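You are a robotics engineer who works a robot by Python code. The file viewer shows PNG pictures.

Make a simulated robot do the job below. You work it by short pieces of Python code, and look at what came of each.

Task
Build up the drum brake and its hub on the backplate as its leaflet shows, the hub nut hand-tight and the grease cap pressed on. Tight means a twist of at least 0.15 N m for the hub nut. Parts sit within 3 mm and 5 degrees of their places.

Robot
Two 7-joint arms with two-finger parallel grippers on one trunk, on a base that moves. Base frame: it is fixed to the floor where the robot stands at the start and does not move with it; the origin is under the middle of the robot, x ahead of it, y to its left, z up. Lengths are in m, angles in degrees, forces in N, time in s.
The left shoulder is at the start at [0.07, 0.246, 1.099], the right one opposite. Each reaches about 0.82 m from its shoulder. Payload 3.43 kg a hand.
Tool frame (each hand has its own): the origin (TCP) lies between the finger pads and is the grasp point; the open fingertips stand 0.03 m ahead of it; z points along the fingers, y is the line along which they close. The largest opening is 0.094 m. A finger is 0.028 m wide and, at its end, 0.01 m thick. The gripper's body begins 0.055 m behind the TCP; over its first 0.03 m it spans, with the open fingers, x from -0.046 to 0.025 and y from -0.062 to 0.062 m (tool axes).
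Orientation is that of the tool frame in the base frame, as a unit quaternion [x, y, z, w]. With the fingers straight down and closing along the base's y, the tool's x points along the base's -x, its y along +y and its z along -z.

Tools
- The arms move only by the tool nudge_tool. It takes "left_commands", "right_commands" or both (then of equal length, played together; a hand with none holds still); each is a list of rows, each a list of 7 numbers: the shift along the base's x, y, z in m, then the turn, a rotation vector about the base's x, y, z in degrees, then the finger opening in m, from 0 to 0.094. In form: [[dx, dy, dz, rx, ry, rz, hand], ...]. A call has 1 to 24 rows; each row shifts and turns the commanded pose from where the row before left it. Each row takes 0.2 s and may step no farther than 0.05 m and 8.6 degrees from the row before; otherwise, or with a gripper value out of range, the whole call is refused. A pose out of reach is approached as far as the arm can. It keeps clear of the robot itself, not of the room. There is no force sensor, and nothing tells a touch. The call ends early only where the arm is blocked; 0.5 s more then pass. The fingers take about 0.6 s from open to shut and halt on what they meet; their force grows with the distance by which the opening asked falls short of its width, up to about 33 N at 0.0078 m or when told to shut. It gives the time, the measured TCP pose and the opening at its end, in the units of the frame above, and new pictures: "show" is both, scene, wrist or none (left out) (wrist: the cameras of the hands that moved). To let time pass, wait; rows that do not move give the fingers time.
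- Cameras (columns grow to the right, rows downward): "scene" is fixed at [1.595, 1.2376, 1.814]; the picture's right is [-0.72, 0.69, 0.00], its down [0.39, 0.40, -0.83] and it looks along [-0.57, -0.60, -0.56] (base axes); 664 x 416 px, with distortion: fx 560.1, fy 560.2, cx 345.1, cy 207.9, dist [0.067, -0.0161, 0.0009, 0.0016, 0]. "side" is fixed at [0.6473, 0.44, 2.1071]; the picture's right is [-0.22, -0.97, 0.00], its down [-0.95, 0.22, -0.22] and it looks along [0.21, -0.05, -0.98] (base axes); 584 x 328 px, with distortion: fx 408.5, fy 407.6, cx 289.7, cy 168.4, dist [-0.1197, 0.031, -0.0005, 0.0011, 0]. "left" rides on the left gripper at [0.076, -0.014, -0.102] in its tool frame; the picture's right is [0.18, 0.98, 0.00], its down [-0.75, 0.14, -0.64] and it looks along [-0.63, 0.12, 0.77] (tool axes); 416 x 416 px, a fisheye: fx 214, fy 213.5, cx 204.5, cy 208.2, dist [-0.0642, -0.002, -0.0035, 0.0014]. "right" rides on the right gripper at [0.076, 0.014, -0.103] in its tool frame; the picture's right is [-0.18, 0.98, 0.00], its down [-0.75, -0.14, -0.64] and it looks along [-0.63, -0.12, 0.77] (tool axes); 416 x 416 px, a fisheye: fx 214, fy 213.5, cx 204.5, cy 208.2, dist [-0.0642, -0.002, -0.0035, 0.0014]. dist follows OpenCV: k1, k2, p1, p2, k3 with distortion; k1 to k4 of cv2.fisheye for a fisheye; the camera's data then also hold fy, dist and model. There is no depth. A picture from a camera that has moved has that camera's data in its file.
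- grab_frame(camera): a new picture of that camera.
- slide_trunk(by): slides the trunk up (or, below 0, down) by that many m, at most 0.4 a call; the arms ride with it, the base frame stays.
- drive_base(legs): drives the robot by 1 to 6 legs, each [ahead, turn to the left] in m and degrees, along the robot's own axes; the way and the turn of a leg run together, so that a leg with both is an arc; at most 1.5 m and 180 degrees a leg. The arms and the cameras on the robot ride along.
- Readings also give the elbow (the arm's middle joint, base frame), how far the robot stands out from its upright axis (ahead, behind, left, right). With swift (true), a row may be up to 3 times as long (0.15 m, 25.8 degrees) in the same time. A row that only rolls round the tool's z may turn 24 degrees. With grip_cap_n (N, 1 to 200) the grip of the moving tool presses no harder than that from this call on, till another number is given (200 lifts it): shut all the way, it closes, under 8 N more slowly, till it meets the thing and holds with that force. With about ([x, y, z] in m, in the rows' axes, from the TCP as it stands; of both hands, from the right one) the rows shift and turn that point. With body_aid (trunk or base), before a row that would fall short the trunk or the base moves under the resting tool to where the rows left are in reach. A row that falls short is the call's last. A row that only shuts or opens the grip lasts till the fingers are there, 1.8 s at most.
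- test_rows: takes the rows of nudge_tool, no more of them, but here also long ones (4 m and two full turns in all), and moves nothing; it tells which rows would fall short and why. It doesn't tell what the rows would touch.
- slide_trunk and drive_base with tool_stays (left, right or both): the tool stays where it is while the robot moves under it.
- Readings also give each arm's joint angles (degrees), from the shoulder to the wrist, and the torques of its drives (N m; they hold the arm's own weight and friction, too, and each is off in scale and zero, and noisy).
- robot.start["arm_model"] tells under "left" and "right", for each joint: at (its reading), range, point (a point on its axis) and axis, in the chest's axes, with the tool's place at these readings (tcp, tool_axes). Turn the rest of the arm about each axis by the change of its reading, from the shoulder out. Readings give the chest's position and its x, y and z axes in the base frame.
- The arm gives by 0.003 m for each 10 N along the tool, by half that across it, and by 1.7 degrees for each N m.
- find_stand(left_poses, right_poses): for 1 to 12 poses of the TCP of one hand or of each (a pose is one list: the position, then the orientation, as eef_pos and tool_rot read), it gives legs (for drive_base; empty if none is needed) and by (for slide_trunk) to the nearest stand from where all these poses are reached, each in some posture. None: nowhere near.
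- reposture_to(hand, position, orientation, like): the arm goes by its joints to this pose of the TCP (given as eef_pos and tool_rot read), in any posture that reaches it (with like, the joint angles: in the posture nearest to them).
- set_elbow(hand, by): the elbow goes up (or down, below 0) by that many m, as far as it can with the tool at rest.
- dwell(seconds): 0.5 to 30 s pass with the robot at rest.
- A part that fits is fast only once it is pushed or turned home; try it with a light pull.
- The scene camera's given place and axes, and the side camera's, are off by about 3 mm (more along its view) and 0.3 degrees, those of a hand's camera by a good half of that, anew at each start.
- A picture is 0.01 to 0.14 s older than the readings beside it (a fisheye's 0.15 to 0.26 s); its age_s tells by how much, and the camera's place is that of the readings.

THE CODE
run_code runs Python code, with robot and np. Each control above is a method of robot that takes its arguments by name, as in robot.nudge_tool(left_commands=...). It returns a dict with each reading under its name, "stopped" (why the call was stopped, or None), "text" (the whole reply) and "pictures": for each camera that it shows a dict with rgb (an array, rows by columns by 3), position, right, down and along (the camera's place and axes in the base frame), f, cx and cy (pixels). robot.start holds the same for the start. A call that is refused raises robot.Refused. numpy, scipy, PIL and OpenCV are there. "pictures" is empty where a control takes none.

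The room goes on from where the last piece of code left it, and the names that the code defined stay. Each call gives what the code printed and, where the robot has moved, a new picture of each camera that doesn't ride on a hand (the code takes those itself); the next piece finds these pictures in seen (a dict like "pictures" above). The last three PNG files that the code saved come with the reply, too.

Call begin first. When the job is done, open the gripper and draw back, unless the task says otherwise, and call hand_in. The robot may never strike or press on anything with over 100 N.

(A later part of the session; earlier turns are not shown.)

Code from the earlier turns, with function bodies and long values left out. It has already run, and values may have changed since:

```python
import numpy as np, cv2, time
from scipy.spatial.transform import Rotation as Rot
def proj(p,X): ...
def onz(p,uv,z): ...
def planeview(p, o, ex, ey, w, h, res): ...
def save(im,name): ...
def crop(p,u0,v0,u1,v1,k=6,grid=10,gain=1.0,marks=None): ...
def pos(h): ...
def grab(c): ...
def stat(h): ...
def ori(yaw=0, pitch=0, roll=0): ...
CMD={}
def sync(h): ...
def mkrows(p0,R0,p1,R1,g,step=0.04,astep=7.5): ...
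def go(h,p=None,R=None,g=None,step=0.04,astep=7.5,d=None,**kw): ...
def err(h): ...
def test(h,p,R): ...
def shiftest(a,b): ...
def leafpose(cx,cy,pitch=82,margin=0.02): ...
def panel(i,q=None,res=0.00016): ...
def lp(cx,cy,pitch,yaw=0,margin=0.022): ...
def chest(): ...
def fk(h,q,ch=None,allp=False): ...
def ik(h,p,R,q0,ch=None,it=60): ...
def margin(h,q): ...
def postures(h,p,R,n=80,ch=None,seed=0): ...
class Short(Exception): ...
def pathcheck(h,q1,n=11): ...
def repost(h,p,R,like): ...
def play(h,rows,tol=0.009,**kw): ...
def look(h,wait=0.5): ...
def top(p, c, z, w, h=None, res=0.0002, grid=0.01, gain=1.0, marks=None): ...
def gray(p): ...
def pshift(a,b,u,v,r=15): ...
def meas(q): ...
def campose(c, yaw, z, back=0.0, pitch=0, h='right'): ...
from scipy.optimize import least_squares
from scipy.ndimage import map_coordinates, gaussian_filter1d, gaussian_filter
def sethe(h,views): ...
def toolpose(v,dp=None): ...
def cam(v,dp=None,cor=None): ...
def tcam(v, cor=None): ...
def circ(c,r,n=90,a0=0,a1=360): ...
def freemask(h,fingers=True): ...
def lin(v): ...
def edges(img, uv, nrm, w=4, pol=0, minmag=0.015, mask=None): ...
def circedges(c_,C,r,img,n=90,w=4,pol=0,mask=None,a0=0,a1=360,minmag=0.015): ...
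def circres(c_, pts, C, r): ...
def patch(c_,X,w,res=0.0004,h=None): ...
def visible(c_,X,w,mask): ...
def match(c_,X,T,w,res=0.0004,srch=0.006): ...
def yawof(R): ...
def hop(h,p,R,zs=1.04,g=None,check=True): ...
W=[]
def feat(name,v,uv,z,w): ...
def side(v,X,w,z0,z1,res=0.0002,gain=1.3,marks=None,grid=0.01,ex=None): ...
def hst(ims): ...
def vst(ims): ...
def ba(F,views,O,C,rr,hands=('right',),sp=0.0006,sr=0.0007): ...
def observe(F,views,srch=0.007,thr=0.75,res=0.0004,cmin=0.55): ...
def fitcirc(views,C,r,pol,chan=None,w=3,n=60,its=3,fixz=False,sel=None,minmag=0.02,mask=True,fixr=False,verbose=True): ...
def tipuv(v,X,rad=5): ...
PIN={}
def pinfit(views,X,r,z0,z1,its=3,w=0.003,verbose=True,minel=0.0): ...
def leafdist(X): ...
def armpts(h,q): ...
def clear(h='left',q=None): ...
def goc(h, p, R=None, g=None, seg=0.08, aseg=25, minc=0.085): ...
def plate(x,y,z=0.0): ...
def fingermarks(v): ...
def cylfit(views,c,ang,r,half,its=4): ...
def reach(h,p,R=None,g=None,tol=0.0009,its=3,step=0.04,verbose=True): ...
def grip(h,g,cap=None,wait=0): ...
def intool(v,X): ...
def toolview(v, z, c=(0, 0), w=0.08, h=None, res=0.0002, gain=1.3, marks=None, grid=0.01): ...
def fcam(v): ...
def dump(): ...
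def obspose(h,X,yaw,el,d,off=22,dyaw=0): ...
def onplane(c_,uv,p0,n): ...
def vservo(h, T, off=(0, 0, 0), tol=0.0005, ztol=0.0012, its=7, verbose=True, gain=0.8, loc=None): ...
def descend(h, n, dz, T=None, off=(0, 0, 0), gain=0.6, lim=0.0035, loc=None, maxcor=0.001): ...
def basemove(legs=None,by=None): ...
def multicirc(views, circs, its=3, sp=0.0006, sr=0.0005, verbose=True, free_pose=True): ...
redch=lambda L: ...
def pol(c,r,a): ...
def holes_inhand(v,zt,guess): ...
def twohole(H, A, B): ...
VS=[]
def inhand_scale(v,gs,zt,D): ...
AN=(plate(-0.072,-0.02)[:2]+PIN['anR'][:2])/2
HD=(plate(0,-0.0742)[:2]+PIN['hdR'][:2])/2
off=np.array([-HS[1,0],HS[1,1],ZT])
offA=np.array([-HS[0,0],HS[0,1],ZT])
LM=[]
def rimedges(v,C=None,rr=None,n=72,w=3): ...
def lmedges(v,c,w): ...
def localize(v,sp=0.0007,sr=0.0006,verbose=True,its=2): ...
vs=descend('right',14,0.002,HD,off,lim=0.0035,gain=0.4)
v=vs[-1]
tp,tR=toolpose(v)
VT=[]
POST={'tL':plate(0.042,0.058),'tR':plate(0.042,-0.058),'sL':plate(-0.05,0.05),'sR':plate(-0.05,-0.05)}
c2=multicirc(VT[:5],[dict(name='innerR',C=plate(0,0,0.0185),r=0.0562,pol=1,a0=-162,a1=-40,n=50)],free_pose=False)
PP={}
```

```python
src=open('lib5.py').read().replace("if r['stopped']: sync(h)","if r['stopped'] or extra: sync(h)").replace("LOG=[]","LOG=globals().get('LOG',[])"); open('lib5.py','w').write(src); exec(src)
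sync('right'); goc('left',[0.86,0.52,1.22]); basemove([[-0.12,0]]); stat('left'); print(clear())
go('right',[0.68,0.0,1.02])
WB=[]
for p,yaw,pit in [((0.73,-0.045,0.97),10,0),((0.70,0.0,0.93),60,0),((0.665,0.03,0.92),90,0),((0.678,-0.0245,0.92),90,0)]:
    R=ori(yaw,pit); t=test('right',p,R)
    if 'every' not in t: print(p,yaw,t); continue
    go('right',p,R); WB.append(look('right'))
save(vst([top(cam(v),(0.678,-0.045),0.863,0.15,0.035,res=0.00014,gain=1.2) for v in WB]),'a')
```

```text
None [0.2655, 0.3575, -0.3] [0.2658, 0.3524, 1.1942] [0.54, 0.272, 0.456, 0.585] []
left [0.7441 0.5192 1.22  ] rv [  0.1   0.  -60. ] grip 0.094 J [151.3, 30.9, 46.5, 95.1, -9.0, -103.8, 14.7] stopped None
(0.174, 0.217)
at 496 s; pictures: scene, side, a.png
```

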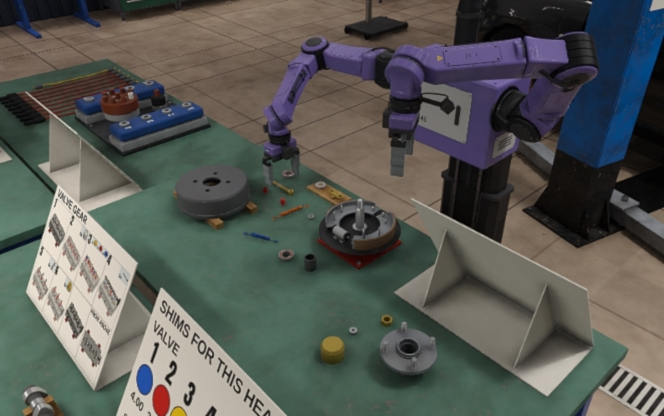

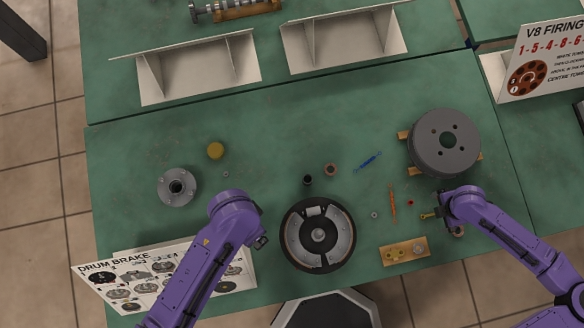

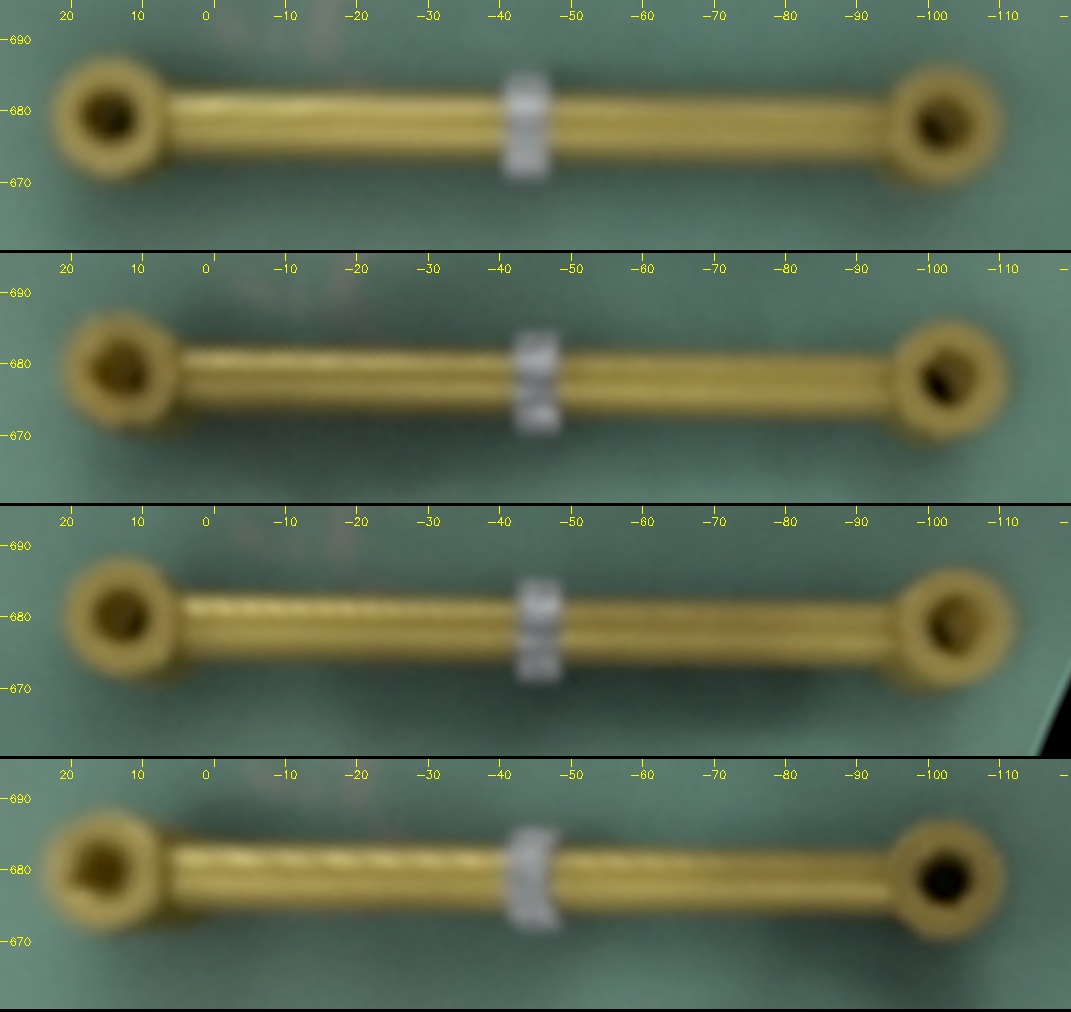

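```python
blue=lambda L:L[...,0]
BE=multicirc(WB+[W[1]],[dict(name='e1',C=np.array([0.6782,-0.1025,0.8638]),r=0.0038,pol=1,chan=redch,w=2),dict(name='e2',C=np.array([0.6793,0.0137,0.8638]),r=0.0038,pol=1,chan=redch,w=2)])
e1,e2=BE[0]['C'],BE[1]['C']; u=(e2-e1)[:2]; print(np.linalg.norm(u)); u/=np.linalg.norm(u); yw=np.degrees(np.arctan2(u[1],u[0]))
G=e1[:2]+u*0.0805; print(G,yw)
go('right',[*G,0.905],ori(yw),0.03); reach('right',[*G,0.895]); reach('right',[*G,0.8825])
v0=look('right'); print(grip('right',0.0)); v1=look('right'); print(pos('right'))
go('right',d=[0,0,0.03]); v2=look('right'); print(v2['grip'])
zt=v1['tcp'][2]-e1[2]; print(zt)
gs=[((-0.0805,0),0.0038)]
for v in (v0,v1,v2): print(holes_inhand(v,zt,gs)*[1000,1000,1000,1,1])
save(hst([toolview(v,zt,(0.015,0),w=0.06,h=0.17,res=0.00025,marks=[(0.0805,0),(0.0225,0),(-0.0355,0)]) for v in (v0,v1,v2)]),'a')
```

```text
e1 [ 678.31 -102.74  863.36] r 3.79 [24, 24, 24, 24, 24]
e2 [679.31  13.67 864.35] r 3.78 [24, 24, 24, 24, 24]
mad 0.11831183300533593
0.11641693631256145
[ 0.679  -0.0222] 89.5082470765669
right at [ 0.6793 -0.0207  0.8961] err [0.3 1.5 1.1] grip 0.0296
right at [ 0.6794 -0.0206  0.8837] err [0.4 1.6 1.2] grip 0.0296
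0.0077
[ 0.6794 -0.0206  0.8838]
0.0077
0.020437170863688237
[[-81.952   -0.5549   3.9478  32.       0.1404]]
[[-81.9345  -0.1538   3.9002  32.       0.1144]]
[[-81.5008   0.7683   3.1587  32.       0.2286]]
at 505 s; pictures: scene, side, a.png
```

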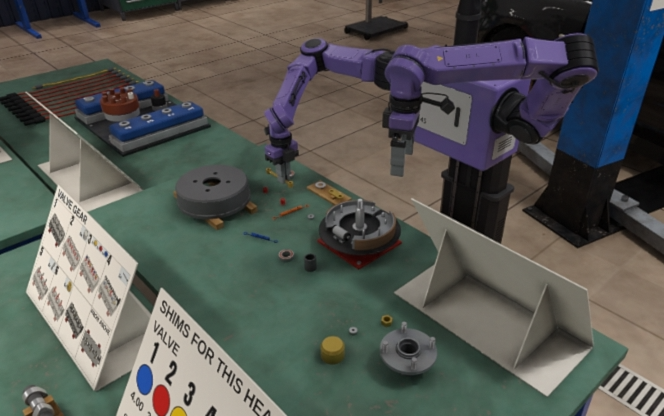

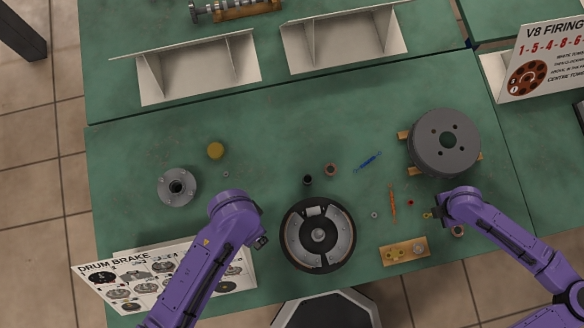

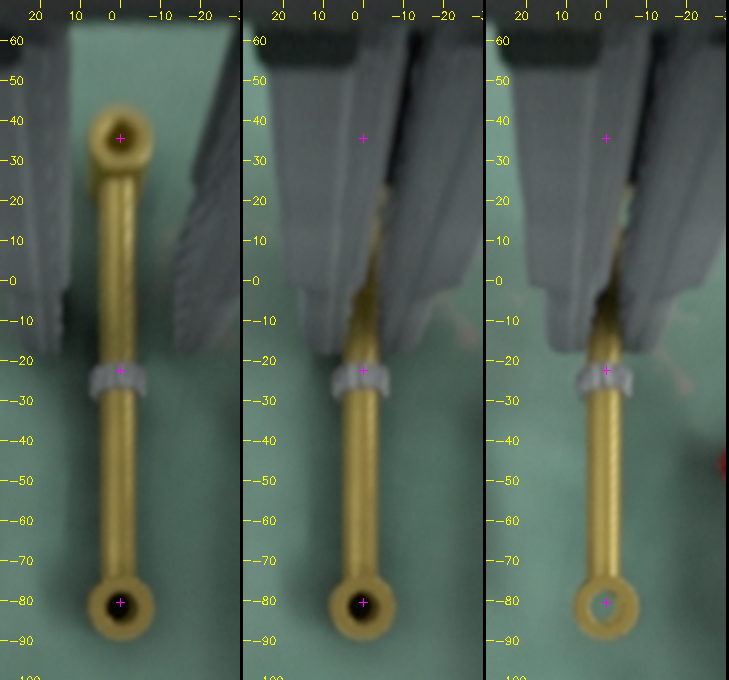

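```python
yel=lambda L:L[...,0]-L[...,2]
def ring_inhand(v,zt,c,r,chan=yel,pol=-1,a0=0,a1=360,n=40):
    fc=fcam(v); img=chan(lin(v)); C=np.array([c[0],c[1],-zt])
    for it in range(3):
        e=circedges(fc,C,r,img,n,3 if it==0 else 2,pol,None,a0,a1)
        s=least_squares(lambda x:circres(fc,e,[x[0],x[1],-zt],x[2]),[C[0],C[1],r],loss='cauchy',f_scale=0.3,x_scale=1e-3); C[:2]=s.x[:2]; r=s.x[2]
    return np.round(np.r_[C[:2],r]*1000,2)
for v in (v1,v2): print(ring_inhand(v,zt,(-0.082,0),0.008,a0=50,a1=310))
TR=(PP['tR']+POST['tR'][:2])/2; TL=(PP['tL']+POST['tL'][:2])/2; yw=np.degrees(np.arctan2(*(TL-TR)[::-1])); print(TR,TL,yw,np.linalg.norm(TL-TR))
ZT=0.020; off=np.array([0.0819,-0.0001,ZT+0.014]); R=ori(yw)
p=np.r_[TR,0.975]-R.apply(off); print(p)
go('right',[0.70,0.0,1.05]); go('right',[p[0]+0.005,p[1],1.06],R); go('right',p)
v=vservo('right',np.r_[TR,0.952],off,tol=0.0004)
print(ring_inhand(v,zt,(-0.082,0),0.008,a0=50,a1=310)); tp,tR=toolpose(v); print('far',((tp+tR@(off-[0.1164,0,0]))[:2]-TL)*1000)
save(crop(v,130,30,300,240,4,20,1.3),'a')
```

```text
[-81.76   0.03   8.14]
[-81.74  -0.03   8.11]
[0.7389 0.286 ] [0.7408 0.4024] 89.0934519031079 0.11641343148048082
[0.7401 0.3679 1.009 ]
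servo 7 err mm [-0.49  0.02  0.29] tcp [0.7391 0.3679 0.9863] rot [ 0.02 -0.27  0.23]
[-81.75  -0.07   8.1 ]
far [-0.9623  0.0089]
at 518 s; pictures: scene, side, a.png
```

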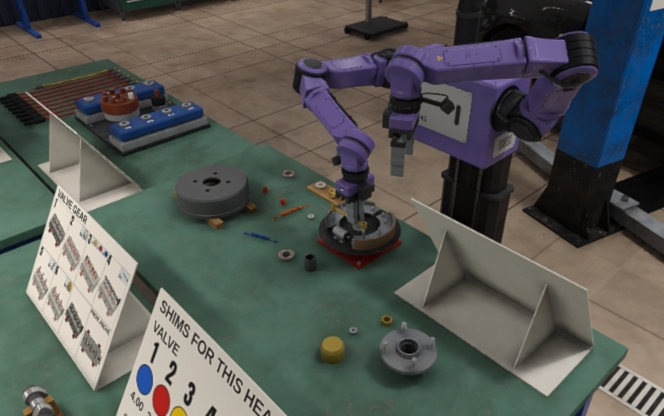

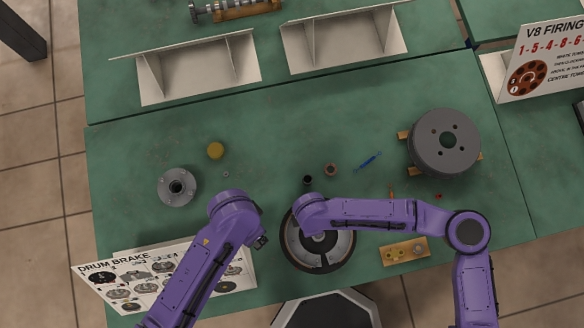

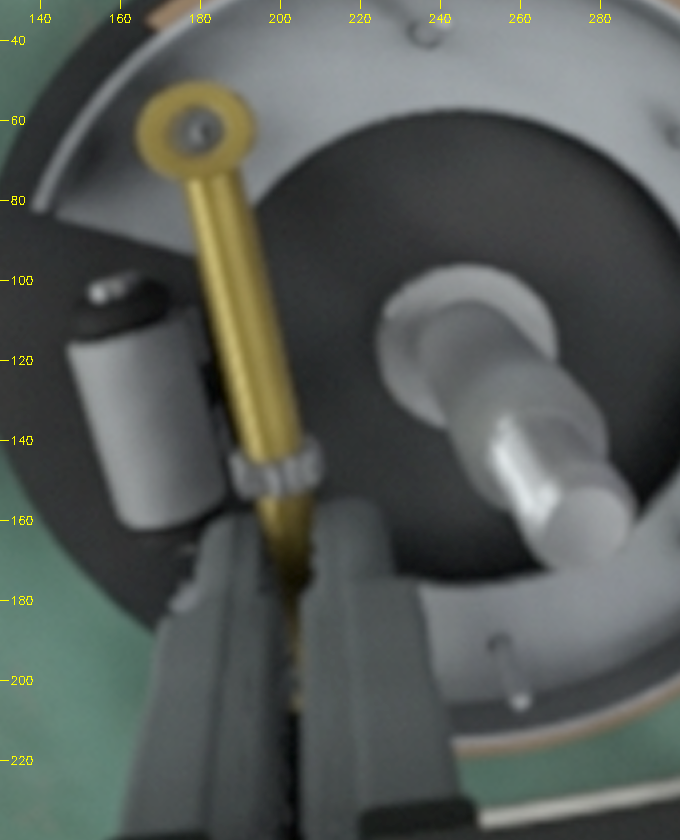

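```python
lib16=r'''
def descend(h,n,dz,T=None,off=(0,0,0),gain=0.5,lim=0.0035,loc=None,maxcor=0.001,watch=None,wlim=None,zstop=None):
    off=np.asarray(off,float); v=look(h); tp,tR=(loc or localize)(v,verbose=False); lag0=tp[2]-CMD[h]['p'][2]; out=[v]
    w0=None if watch is None else np.asarray(watch(v))
    for i in range(n):
        e=np.zeros(2) if T is None else np.clip((np.asarray(T)[:2]-(tp+tR@off)[:2])*gain,-maxcor,maxcor)
        go(h,d=[e[0],e[1],-dz],tol=0.014); v=look(h); tp,tR=(loc or localize)(v,verbose=False); out.append(v)
        lag=tp[2]-CMD[h]['p'][2]-lag0; X=tp+tR@off
        w=None if watch is None else np.round(np.asarray(watch(v))-w0,2)
        print(' z %.1f (%.1f) lag %.1f'%(tp[2]*1000,X[2]*1000,lag*1000),'xy',np.round((X[:2]-(np.asarray(T)[:2] if T is not None else 0))*1000,1),'tilt',np.round((Rot.from_matrix(tR)*CMD[h]['R'].inv()).as_rotvec(degrees=True),1),'t1',v['tau'][0],'' if w is None else w)
        if lag>lim: print(' lag stop'); break
        if wlim is not None and (np.abs(w)>wlim).any(): print(' watch stop'); break
        if zstop is not None and X[2]<zstop: break
    return out
def turn(h,dyaw,about=None):
    c=CMD[h]; Rz=Rot.from_euler('z',dyaw,degrees=True); p=c['p']
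    if about is not None:
        o=c['R'].apply(about); p=p+o-Rz.apply(o)
    go(h,p,Rz*c['R'])
'''
open('lib16.py','w').write(lib16); exec(lib16)
mid=off-[0.0582,0,0]; TM=(TR+TL)/2
turn('right',-0.25,mid)
v=vservo('right',np.r_[TM,0.9505],mid,tol=0.0004); tp,tR=toolpose(v); print('near',((tp+tR@off)[:2]-TR)*1000,'far',((tp+tR@(off-[0.1164,0,0]))[:2]-TL)*1000)
wt=lambda v:ring_inhand(v,zt,(-0.082,0),0.008,a0=50,a1=310)
vs=descend('right',6,0.002,TM,mid,lim=0.002,watch=wt,wlim=[0.8,0.8,0.25])
save(crop(vs[-1],130,30,300,240,4,20,1.3),'a')
```

```text
servo 2 err mm [-0.13  0.27 -0.62] tcp [0.74   0.3681 0.9839] rot [ 0.04 -0.19  0.  ]
near [-0.3844  0.2836] far [0.1152 0.2612]
 z 982.6 (948.5) lag 0.7 xy [0.1 0.4] tilt [ 0.1 -0.1  0. ] t1 14.21 [0.06 0.   0.  ]
 z 980.0 (946.0) lag 0.2 xy [-0.5 -0.3] tilt [ 0.1 -0.2  0. ] t1 14.2 [ 0.07 -0.03  0.03]
 z 977.4 (943.4) lag -0.4 xy [-0.2 -0.1] tilt [-0.  -0.2  0. ] t1 14.18 [ 0.1  -0.04  0.07]
 z 975.9 (941.9) lag 0.1 xy [ 0.6 -0.4] tilt [ 0.  -0.1 -0.1] t1 14.16 [0.1  0.01 0.06]
 z 974.5 (940.5) lag 0.7 xy [ 0.9 -0.2] tilt [ 0.  -0.1 -0.1] t1 13.66 [0.06 0.   0.05]
 z 972.2 (938.1) lag 0.3 xy [-0.7  0.2] tilt [ 0.1 -0.2 -0.1] t1 14.31 [ 0.08 -0.02  0.05]
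at 528 s; pictures: scene, side, a.png
```

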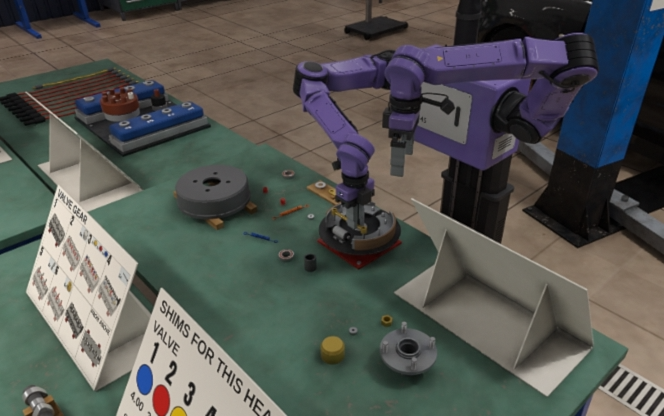

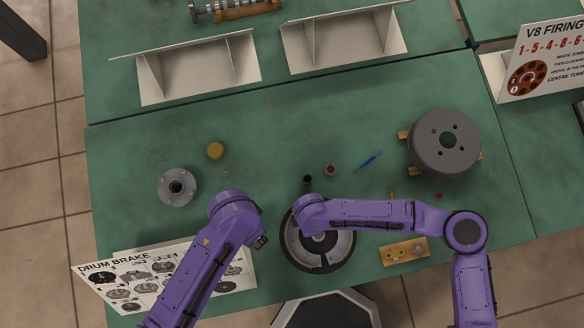

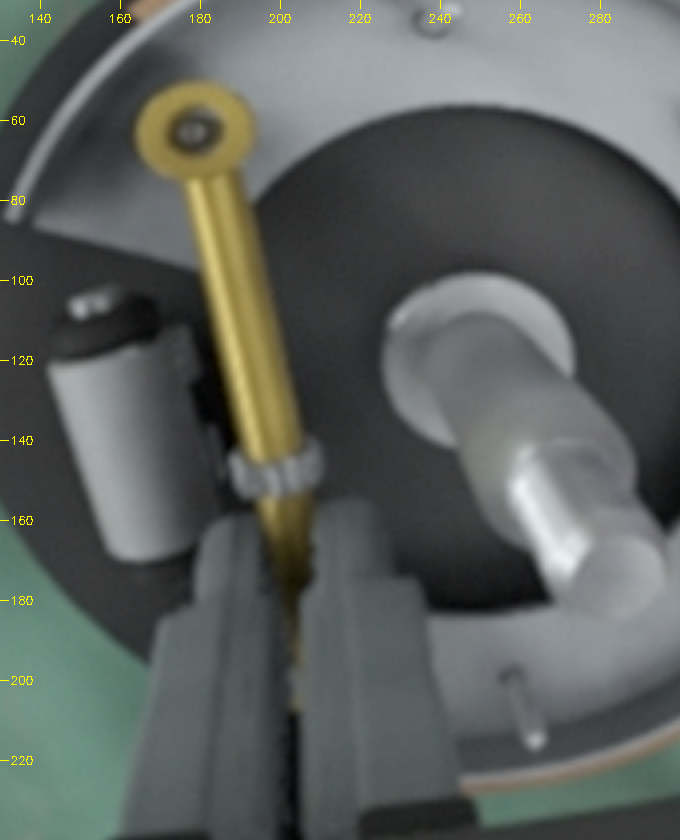

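```python
vs=descend('right',6,0.0027,TM,mid,lim=0.002,watch=wt,wlim=[0.8,0.8,0.25],zstop=0.9235)
grip('right',0.0125,wait=2); v=look('right'); go('right',d=[0,0,0.03]); go('right',d=[0,0,0.06],g=0.03)
VB=[]
for c,yaw,z,back in [((0.74,0.345),90,1.05,0.06),((0.74,0.345),10,1.05,0.07),((0.74,0.345),170,1.05,0.07)]:
    p,R=campose(c,yaw,z,back); go('right',p,R,0.094); VB.append(look('right')); localize(VB[-1],verbose=False)
multicirc(VB,[dict(name='e1',C=np.r_[TR,0.9315],r=0.008,pol=-1,chan=yel,w=2,sel='far'),dict(name='e2',C=np.r_[TL,0.9315],r=0.008,pol=-1,chan=yel,w=2,sel='far')],free_pose=False)
save(vst([top(cam(v),(0.75,0.344),0.9315,0.17,0.07,res=0.00022,gain=1.2) for v in VB]),'a')
```

```text
z 969.8 (935.8) lag -0.3 xy [0.  0.6] tilt [ 0.  -0.1 -0. ] t1 13.33 [-0.03 -0.01 -0.04]
 z 966.0 (932.0) lag -1.3 xy [-0.4 -0.1] tilt [ 0.  -0.2 -0.1] t1 14.21 [ 0.   -0.02  0.03]
 z 963.6 (929.6) lag -1.1 xy [-0.7  0.6] tilt [ 0.  -0.2 -0.1] t1 13.55 [ 0.03 -0.02  0.03]
 z 961.0 (927.0) lag -0.9 xy [0.2 0.1] tilt [-0.  -0.2  0. ] t1 13.67 [ 0.05 -0.01  0.07]
 z 958.4 (924.4) lag -0.9 xy [ 0.6 -0.7] tilt [ 0.  -0.2 -0. ] t1 14.34 [0.09 0.01 0.11]
 z 955.8 (921.8) lag -0.7 xy [0.  0.1] tilt [ 0.1 -0.2  0.1] t1 13.79 [0.01 0.01 0.12]
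e1 [738.59 286.06 933.9 ] r 8.08 [21, 11, 12]
e2 [741.1  402.3  932.63] r 8.1 [13, 10, 12]
mad 0.09763215159835179
at 549 s; pictures: scene, side, a.png
```

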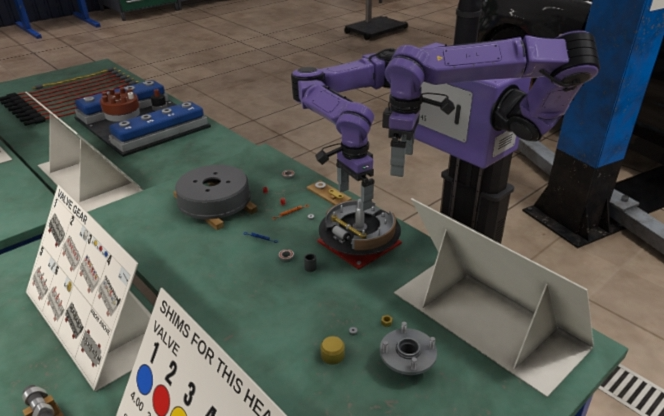

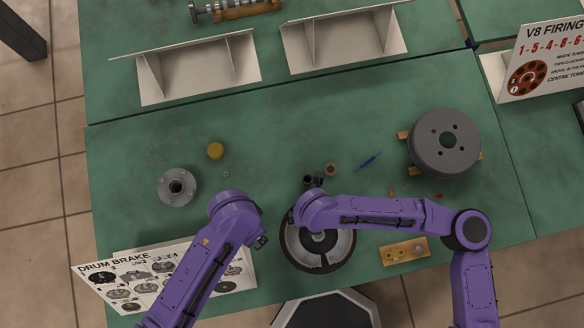

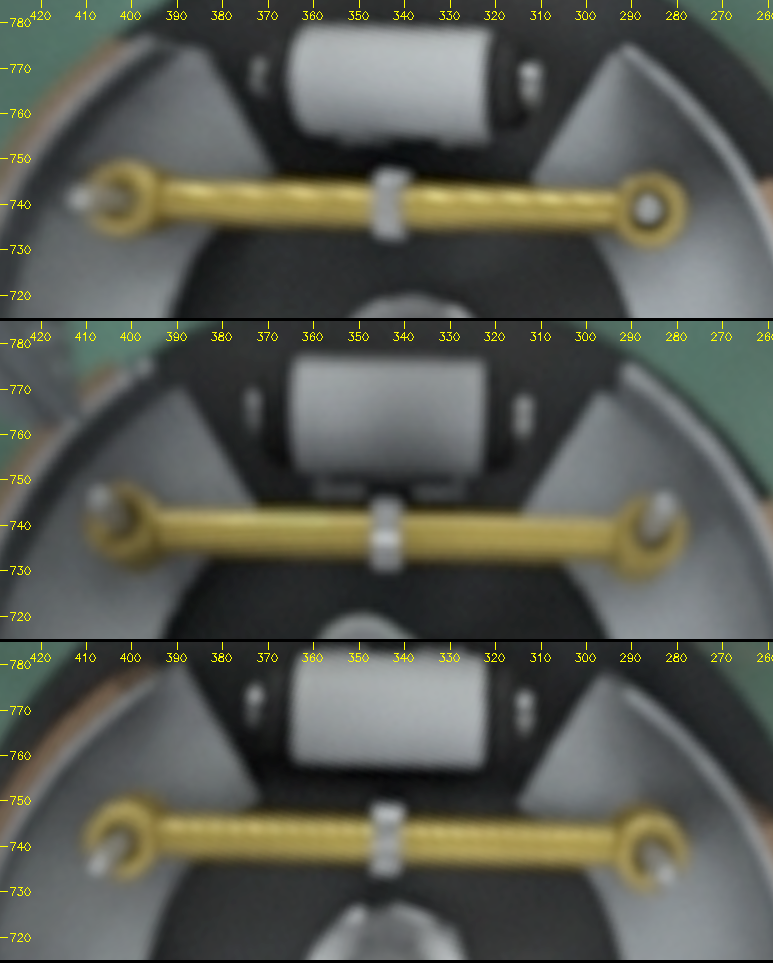

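```python
cylfit(VB,[0.7398,0.344,0.9255],np.radians(89.1),0.0043,0.03)
cylfit([WB[0],WB[1],WB[2],W[1],W[3]],[0.6788,-0.0445,0.857],np.radians(89.5),0.0043,0.03)
go('right',[0.68,0.20,1.06],ori(90)); go('right',[0.64,0.10,1.0],ori(40))
WA_=[]
for c,yaw,z,back,pit in [((0.59,0.11),0,0.94,0.03,0),((0.59,0.11),50,0.935,0.05,0),((0.59,0.11),90,0.935,0.04,0),((0.59,0.10),150,0.94,0.07,0),((0.59,0.10),170,0.93,0.14,30)]:
    p,R=campose(c,yaw,z,back,pit,'right')
    t=test('right',p,R)
    if 'every' not in t: print(c,yaw,t); continue
    go('right',p,R); WA_.append(look('right')); print(yaw,p,err('right')[0],WA_[-1]['J'])
save(vst([top(cam(v),(0.591,0.10),0.868,0.17,0.06,res=0.00025,gain=1.1) for v in WA_]),'a')
```

```text
[0.7396 0.344  0.9264] 89.03641128394568 [7.4 9.  8.2 8.6 8.2 8.2] [-0.26  0.03  0.01  0.11  0.26 -0.14]
[ 0.6785 -0.0445  0.861 ] 89.21181358341403 [6.5 6.7 6.9 6.5 8.2 6.7 6.9 6.3 8.1 7.3] [-0.41 -0.2  -0.11 -0.1   0.54  0.1   0.08 -0.01 -0.09  0.22]
0 [0.636 0.096 0.94 ] [-2.6  1.8  1.2] [103.6, 73.0, 62.2, 132.0, -69.8, -91.6, 85.8]
50 [0.6174 0.1209 0.935 ] [-1.74  1.08  2.2 ] [100.4, 70.5, 64.1, 135.7, -72.4, -91.4, 42.5]
90 [0.604 0.146 0.935] [-0.7  2.7  1.3] [99.0, 66.8, 66.1, 138.0, -72.2, -91.9, 8.5]
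150 [0.5918 0.1151 0.94  ] [-0.4   2.18  1.9 ] [100.0, 76.1, 65.3, 141.1, -71.9, -94.1, -56.6]
170 [0.6148 0.1098 0.93  ] [-0.47  1.65  0.5 ] [95.2, 62.7, 67.2, 114.7, -35.3, -106.2, -88.9]
at 566 s; pictures: scene, side, a.png
```

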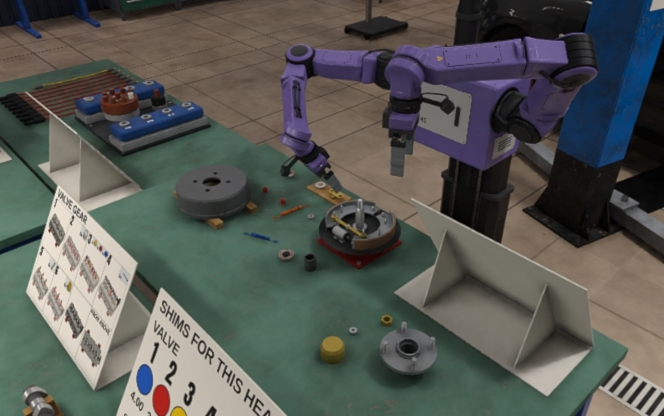

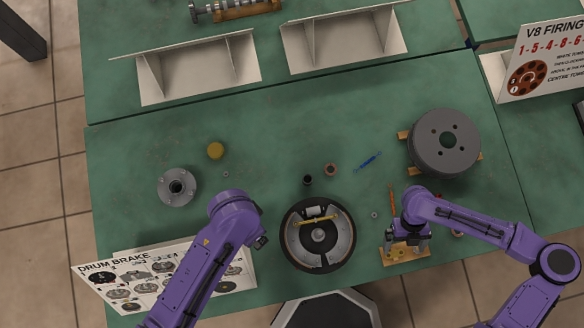

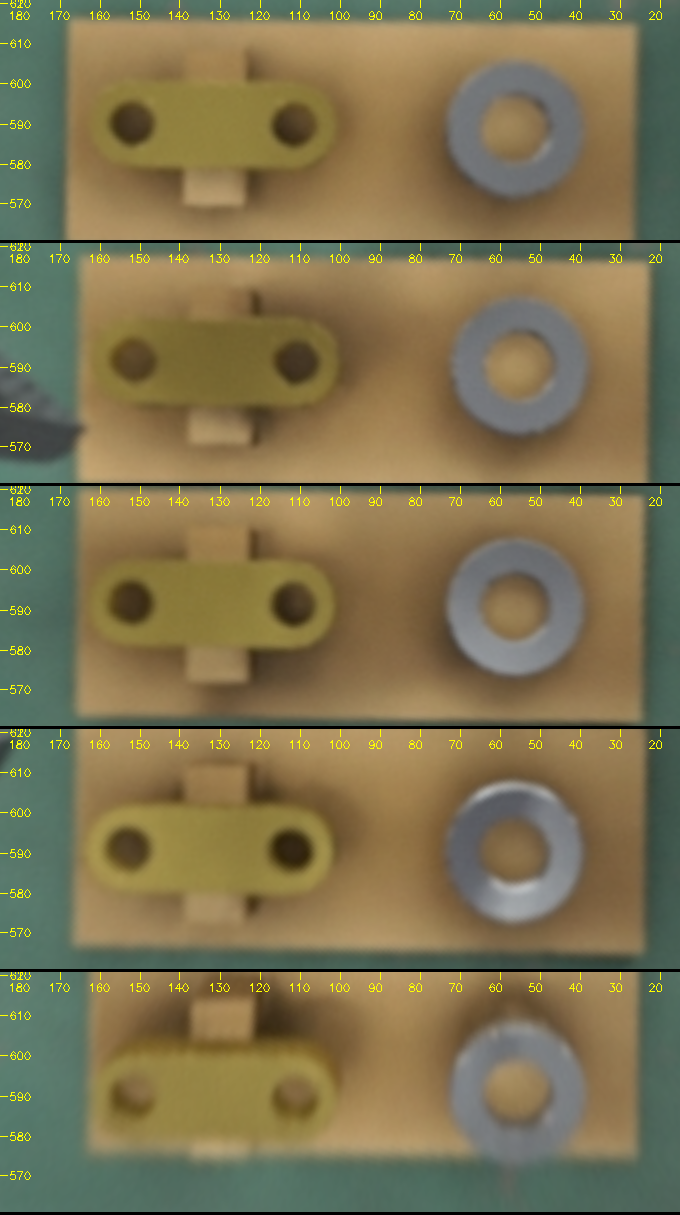

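```python
grn=lambda L:L[...,1]
AP=multicirc(WA_[:4]+[W[0]],[dict(name='h1',C=np.array([0.591,0.1112,0.869]),r=0.0055,pol=1,chan=grn,w=2),dict(name='h2',C=np.array([0.591,0.152,0.869]),r=0.0055,pol=1,chan=grn,w=2),
   dict(name='wo',C=np.array([0.590,0.056,0.868]),r=0.017,pol=1,chan=yel,w=2,sel='far',n=40),dict(name='wi',C=np.array([0.590,0.056,0.868]),r=0.0085,pol=-1,chan=yel,w=2,sel='near')])
a,b=AP[0]['C'],AP[1]['C']; print(np.linalg.norm((a-b)[:2])); G=(a+b)/2; yw=np.degrees(np.arctan2(*(b-a)[:2][::-1])); print(G,yw)
go('right',[0.62,0.12,0.96],ori(yw)); go('right',[G[0],G[1],0.93],g=0.034); reach('right',[G[0],G[1],0.906])
v=look('right'); save(top(cam(v),G,G[2],0.09,0.07,res=0.00015,gain=1.1,marks=[a[:2],b[:2]]),'a')
```

```text
h1 [590.73 111.39 867.55] r 5.42 [24, 24, 24, 24, 24]
h2 [591.15 152.07 867.75] r 5.44 [24, 24, 24, 24, 24]
wo [589.78  55.74 866.75] r 17.34 [26, 29, 40, 25, 31]
wi [589.95  55.86 866.44] r 8.31 [13, 12, 12, 12, 12]
mad 0.09473023916469393
0.04068509015864469
[0.5909 0.1317 0.8676] 89.40361838070868
right at [0.5906 0.1322 0.9061] err [-0.3  0.5  0.1] grip 0.0338
at 573 s; pictures: scene, side, a.png
```

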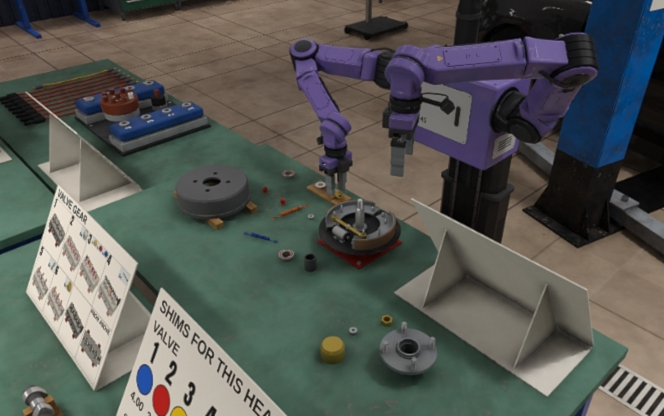

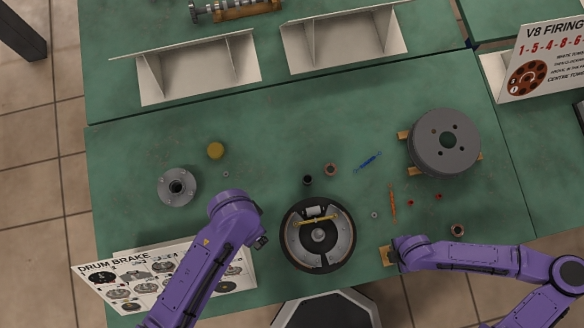

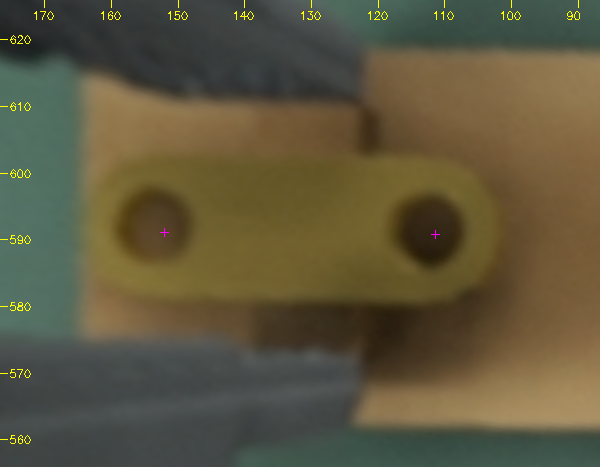

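```python
lib17=r'''
def mkloc(circs,use_plate=False):
    def loc(v,sp=0.0006,sr=0.0005,verbose=True,its=2):
        v['dp']=np.zeros(6)
        for it in range(its):
            E=[(lmedges(v,dict(c,minmag=c.get('minmag',0.015)),3 if it==0 else 2),c['C'],c['r']) for c in circs]
            E=[e for e in E if len(e[0])>2]
            def fun(x):
                c_=cam(v,x); r=[circres(c_,e,C_,r_)/0.3 for e,C_,r_ in E]
                r=np.concatenate(r) if r else np.zeros(0)
                r=np.sign(r)*np.sqrt(np.log1p(r*r))*0.6
                return np.r_[x/np.array([sp]*3+[sr]*3),r]
            s=least_squares(fun,v['dp'],x_scale=1e-3); v['dp']=s.x
        if verbose: print('loc',np.round(s.x[:3]*1000,2),[len(e[0]) for e in E])
        return toolpose(v)
    return loc
'''
open('lib17.py','w').write(lib17); exec(lib17)
locA=mkloc(AP[:2])
vs=descend('right',11,0.0015,G,(0,0,0.03),lim=0.0018,loc=locA)
```

```text
z 903.3 (873.3) lag -0.5 xy [-0.9  0.9] tilt [ 0.  -0.3 -0.2] t1 7.7 
 z 901.8 (871.8) lag -0.5 xy [-0.8 -0.6] tilt [ 0.2 -0.1 -0.2] t1 7.83 
 z 899.5 (869.5) lag -1.3 xy [0.1 0.2] tilt [ 0.1 -0.1 -0.2] t1 7.35 
 z 897.6 (867.6) lag -1.7 xy [0.1 0.2] tilt [ 0.1 -0.2 -0.1] t1 7.76 
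 z 897.0 (867.0) lag -0.8 xy [ 0.2 -0.1] tilt [ 0.1 -0.2 -0.2] t1 7.6 
 z 895.4 (865.4) lag -0.9 xy [0.3 0.3] tilt [-0.  -0.2 -0.2] t1 7.48 
 z 895.4 (865.4) lag 0.6 xy [0.3 0.3] tilt [-0.1 -0.1 -0.2] t1 6.18 
 z 895.4 (865.4) lag 2.1 xy [0.1 0.3] tilt [-0.1 -0.1 -0.2] t1 5.2 
 lag stop
at 582 s; pictures: scene, side
```

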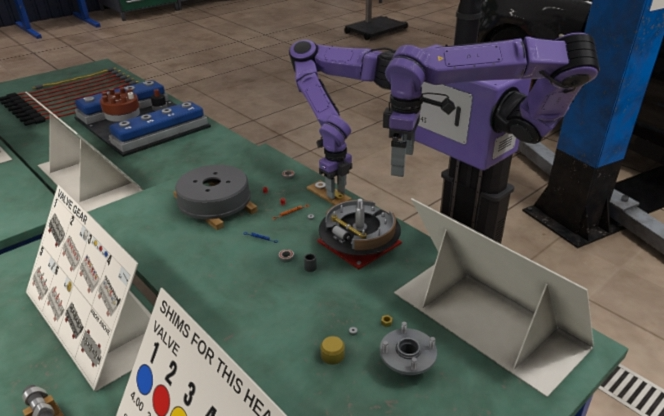

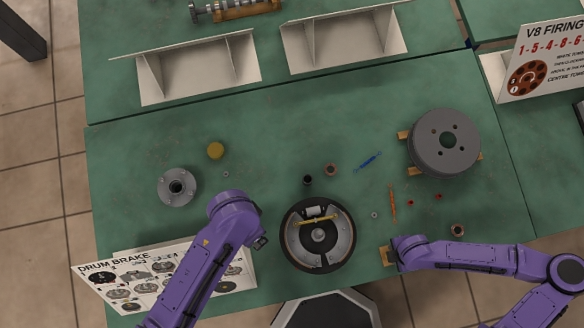

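```python
go('right',d=[0,0,0.0022]); v0=look('right'); print(locA(v0)[0])
print(grip('right',0.0)); v1=look('right'); print(pos('right'))
go('right',d=[0,0,0.02]); v2=look('right'); print(v2['grip'])
zt=0.027
save(hst([toolview(v,zt,(0.0,0),w=0.06,h=0.08,res=0.00015,gain=1.2,marks=[(0.02,0),(-0.02,0)]) for v in (v0,v1,v2)]),'a')
```

```text
loc [-0.56 -0.46 -0.15] [40, 40]
[0.5909 0.1321 0.8953]
0.0202
[0.5905 0.1318 0.8958]
0.0202
at 586 s; pictures: scene, side, a.png
```

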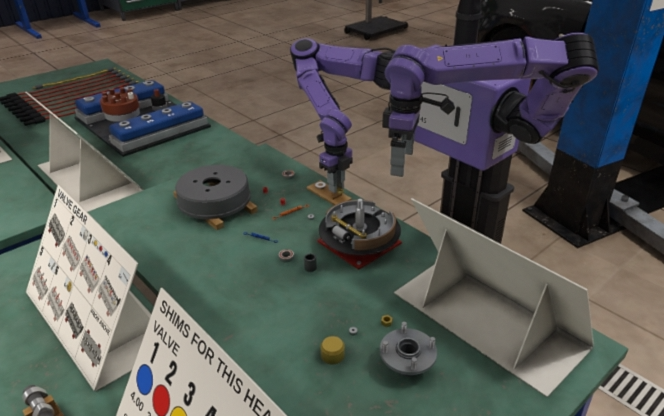

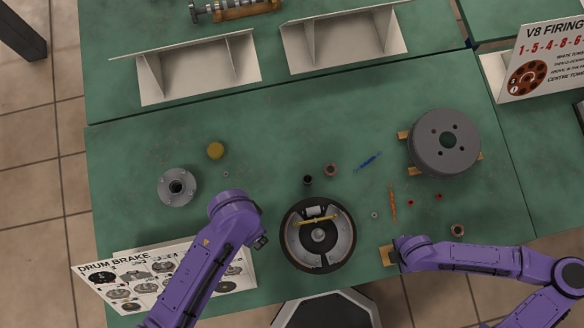

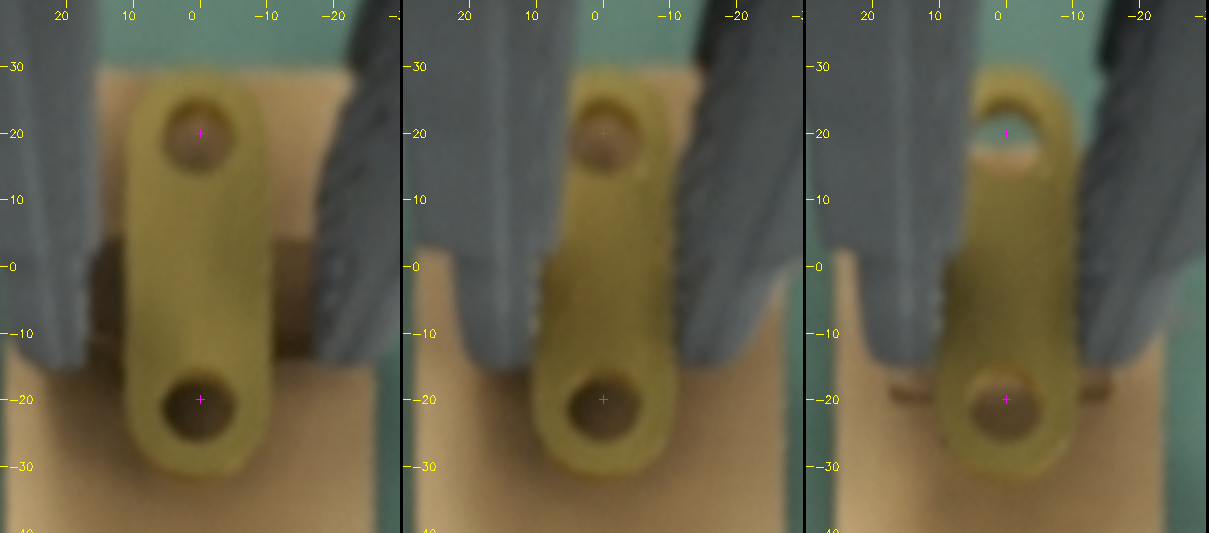

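```python
go('right',d=[0,0,0.08],step=0.025)
AM_=(PIN['anL'][:2]+PIN['anR'][:2])/2; mid=np.array([0.0005,0.0,0.030]); R=ori(89.12)
go('right',[0.626,0.345,1.0],R,step=0.03); go('right',[0.626,0.346,0.972])
v=vservo('right',np.r_[AM_,0.934],mid,tol=0.0004)
fc=fcam(v); tp,tR=toolpose(v)
mk=[intool(v,np.r_[PIN[k][:2],0.930]) for k in('anR','anL')]
mk=[onz(fc,proj(fc,m*[-1,1,-1]),-zt)[:2]*[-1,1] for m in mk]
save(hst([toolview(v,zt,(0.0,0),w=0.06,h=0.08,res=0.00015,gain=1.2,marks=mk),crop(v,120,40,330,250,2.5,20,1.3)]),'a')
```

```text
servo 2 err mm [-0.24  0.25 -0.62] tcp [0.6255 0.3463 0.9634] rot [ 0.09 -0.16  0.19]
at 593 s; pictures: scene, side, a.png
```

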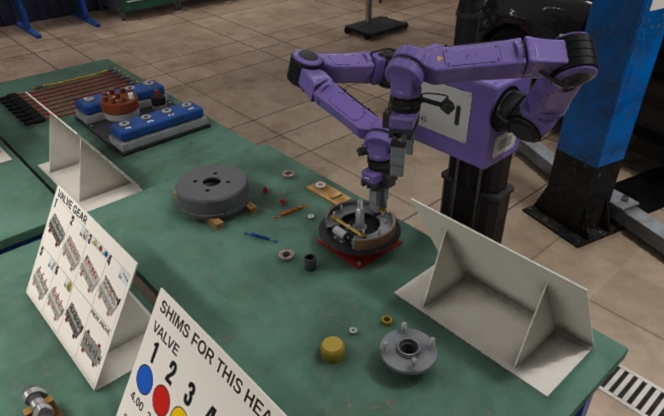

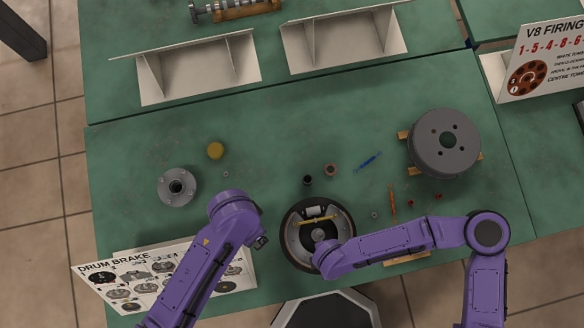

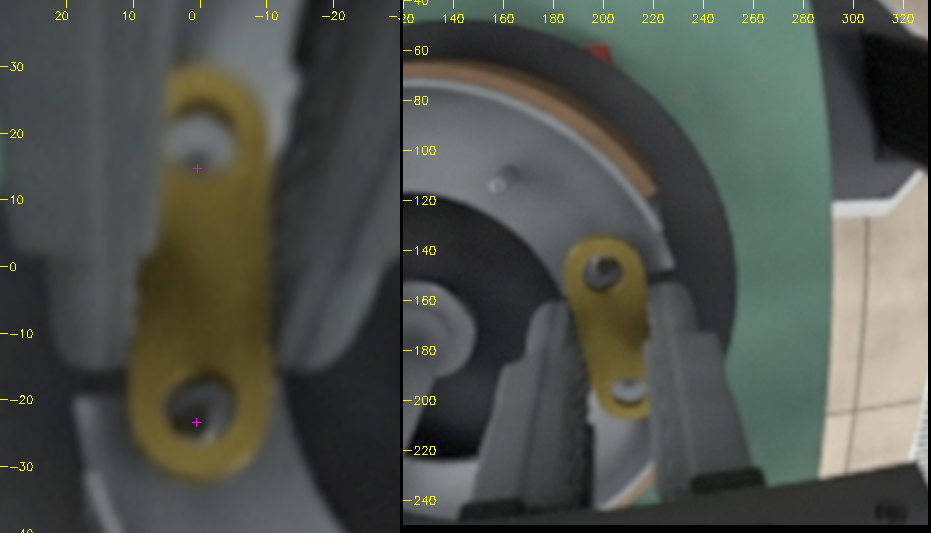

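```python
wt=lambda v:np.r_[ring_inhand(v,zt,(-0.021,0),0.011,a0=100,a1=260,n=24)[:1],ring_inhand(v,zt,(-0.0207,0),0.0055,pol=1,a0=100,a1=260,n=24)[:0]]
def endpos(v,zt,X0,sgn=-1,chan=yel,Y=0.0,w=0.004):
    fc=fcam(v); im=planeview(fc,[X0,Y,-zt],[1,0,0],[0,1,0],2*w,0.003,0.0001)/255.; pr=chan(im).mean(0)
    G=-sgn*gaussian_filter1d(pr,4,order=1); return round((X0+(G.argmax()-(len(pr)-1)/2)*0.0001)*1000,2)
wt=lambda v:[endpos(v,zt,-0.0315,-1),endpos(v,zt,0.030,1,Y=-0.002)]
print(wt(v))
vs=descend('right',12,0.0016,AM_,mid,lim=0.002,watch=wt,wlim=1.2)
save(hst([toolview(vs[-1],zt,(0.0,0),w=0.06,h=0.08,res=0.00015,gain=1.2),crop(vs[-1],120,40,330,250,2.5,20,1.3)]),'a')
```

```text
[np.float64(-32.05), np.float64(29.35)]
 z 962.2 (932.2) lag 0.4 xy [-0.1  0.6] tilt [ 0.1 -0.2  0. ] t1 11.13 [ 0.  -0.5]
 z 960.9 (930.9) lag 0.7 xy [-0.7 -0.2] tilt [ 0.1 -0.2  0.1] t1 11.27 [-0.1 -0.6]
 z 958.7 (928.7) lag 0.2 xy [0.2 0.5] tilt [ 0.1 -0.1  0.1] t1 11.71 [ 0.  -0.5]
 z 956.5 (926.5) lag -0.5 xy [0.3 0.7] tilt [ 0.1 -0.1  0.1] t1 11.02 [-0.1 -0.4]
 z 955.2 (925.2) lag -0.2 xy [0.3 0.6] tilt [ 0.1 -0.2  0.2] t1 11.23 [ 0.  -0.6]
 z 953.8 (923.8) lag -0.0 xy [-0.2  0.2] tilt [ 0.1 -0.1  0. ] t1 11.19 [ 0.2 -0.6]
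 z 951.4 (921.4) lag -0.8 xy [0.1 0.2] tilt [ 0.1 -0.2  0.1] t1 11.84 [0.1 0.1]
 z 950.3 (920.3) lag -0.3 xy [0.2 0.3] tilt [ 0.2 -0.2  0. ] t1 11.35 [0.1 0.1]
 z 948.9 (918.9) lag -0.1 xy [-0.4  0.9] tilt [ 0.  -0.2  0.1] t1 11.15 [0.  0.5]
 z 947.5 (917.5) lag 0.1 xy [-0.3  0.1] tilt [ 0.1 -0.2  0.1] t1 10.83 [ 0.  -0.5]
 z 947.4 (917.4) lag 1.7 xy [-0.3  0.1] tilt [ 0.1 -0.3  0.1] t1 8.88 [ 0.1 -0.6]
 z 947.4 (917.4) lag 3.2 xy [-0.3  0.1] tilt [ 0.1 -0.3  0.1] t1 8.83 [0.2 0.4]
 lag stop
at 606 s; pictures: scene, side, a.png
```

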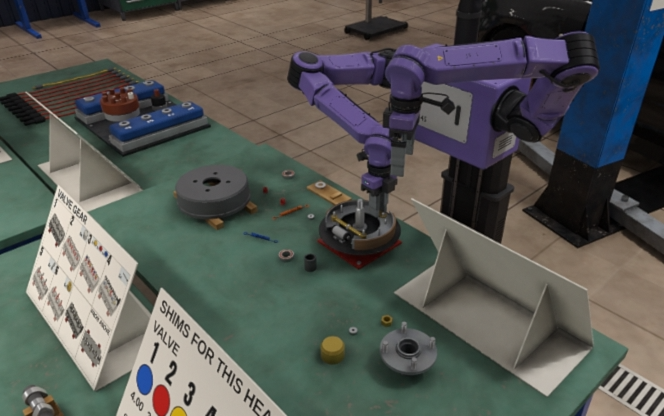

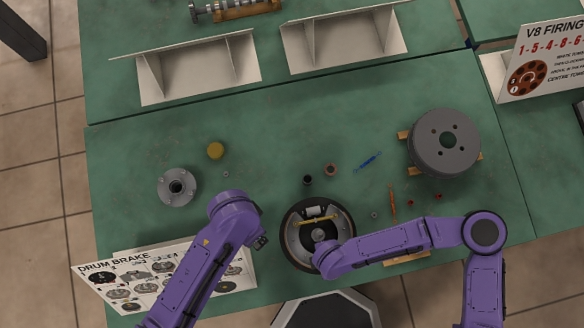

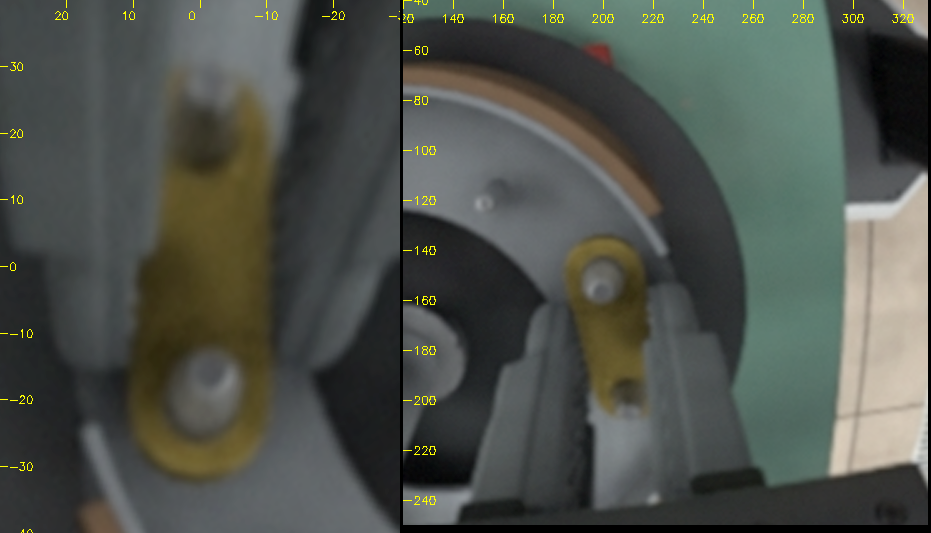

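```python
go('right',d=[0,0,0.0035]); grip('right',0.028); go('right',d=[0,0,0.09]); go('right',[0.68,0.16,1.03],ori(60),0.094)
WO=[]
for c,yaw,z,back,pit in [((0.742,0.092),80,0.93,0.06,0),((0.742,0.092),35,0.92,0.04,0),((0.742,0.092),-8,0.92,0.03,0),((0.742,0.092),-8,0.92,0.075,0)]:
    p,R=campose(c,yaw,z,back,pit,'right')
    t=test('right',p,R)
    if 'every' not in t: print(c,yaw,t); continue
    go('right',p,R); WO.append(look('right')); print(yaw,p,err('right')[0],WO[-1]['J'])
save(hst([top(cam(v),(0.742,0.092),0.8525,0.045,0.14,res=0.00016,gain=1.1) for v in WO]),'a')
```

```text
80 [0.7586 0.1053 0.93  ] [-2.47  1.67 -2.  ] [98.3, 54.2, 67.2, 104.3, -64.0, -87.2, -5.9]
35 [0.7795 0.1012 0.92  ] [-1.92  1.32 -1.3 ] [98.7, 50.9, 64.9, 98.3, -62.8, -84.4, 34.8]
-8 [0.7856 0.0717 0.92  ] [-0.2   1.97  1.8 ] [104.9, 51.4, 56.6, 96.1, -59.7, -80.2, 71.2]
-8 [0.741 0.078 0.92 ] [-0.54  0.6   0.3 ] [106.1, 57.5, 55.8, 107.2, -64.7, -80.5, 77.5]
at 618 s; pictures: scene, side, a.png
```

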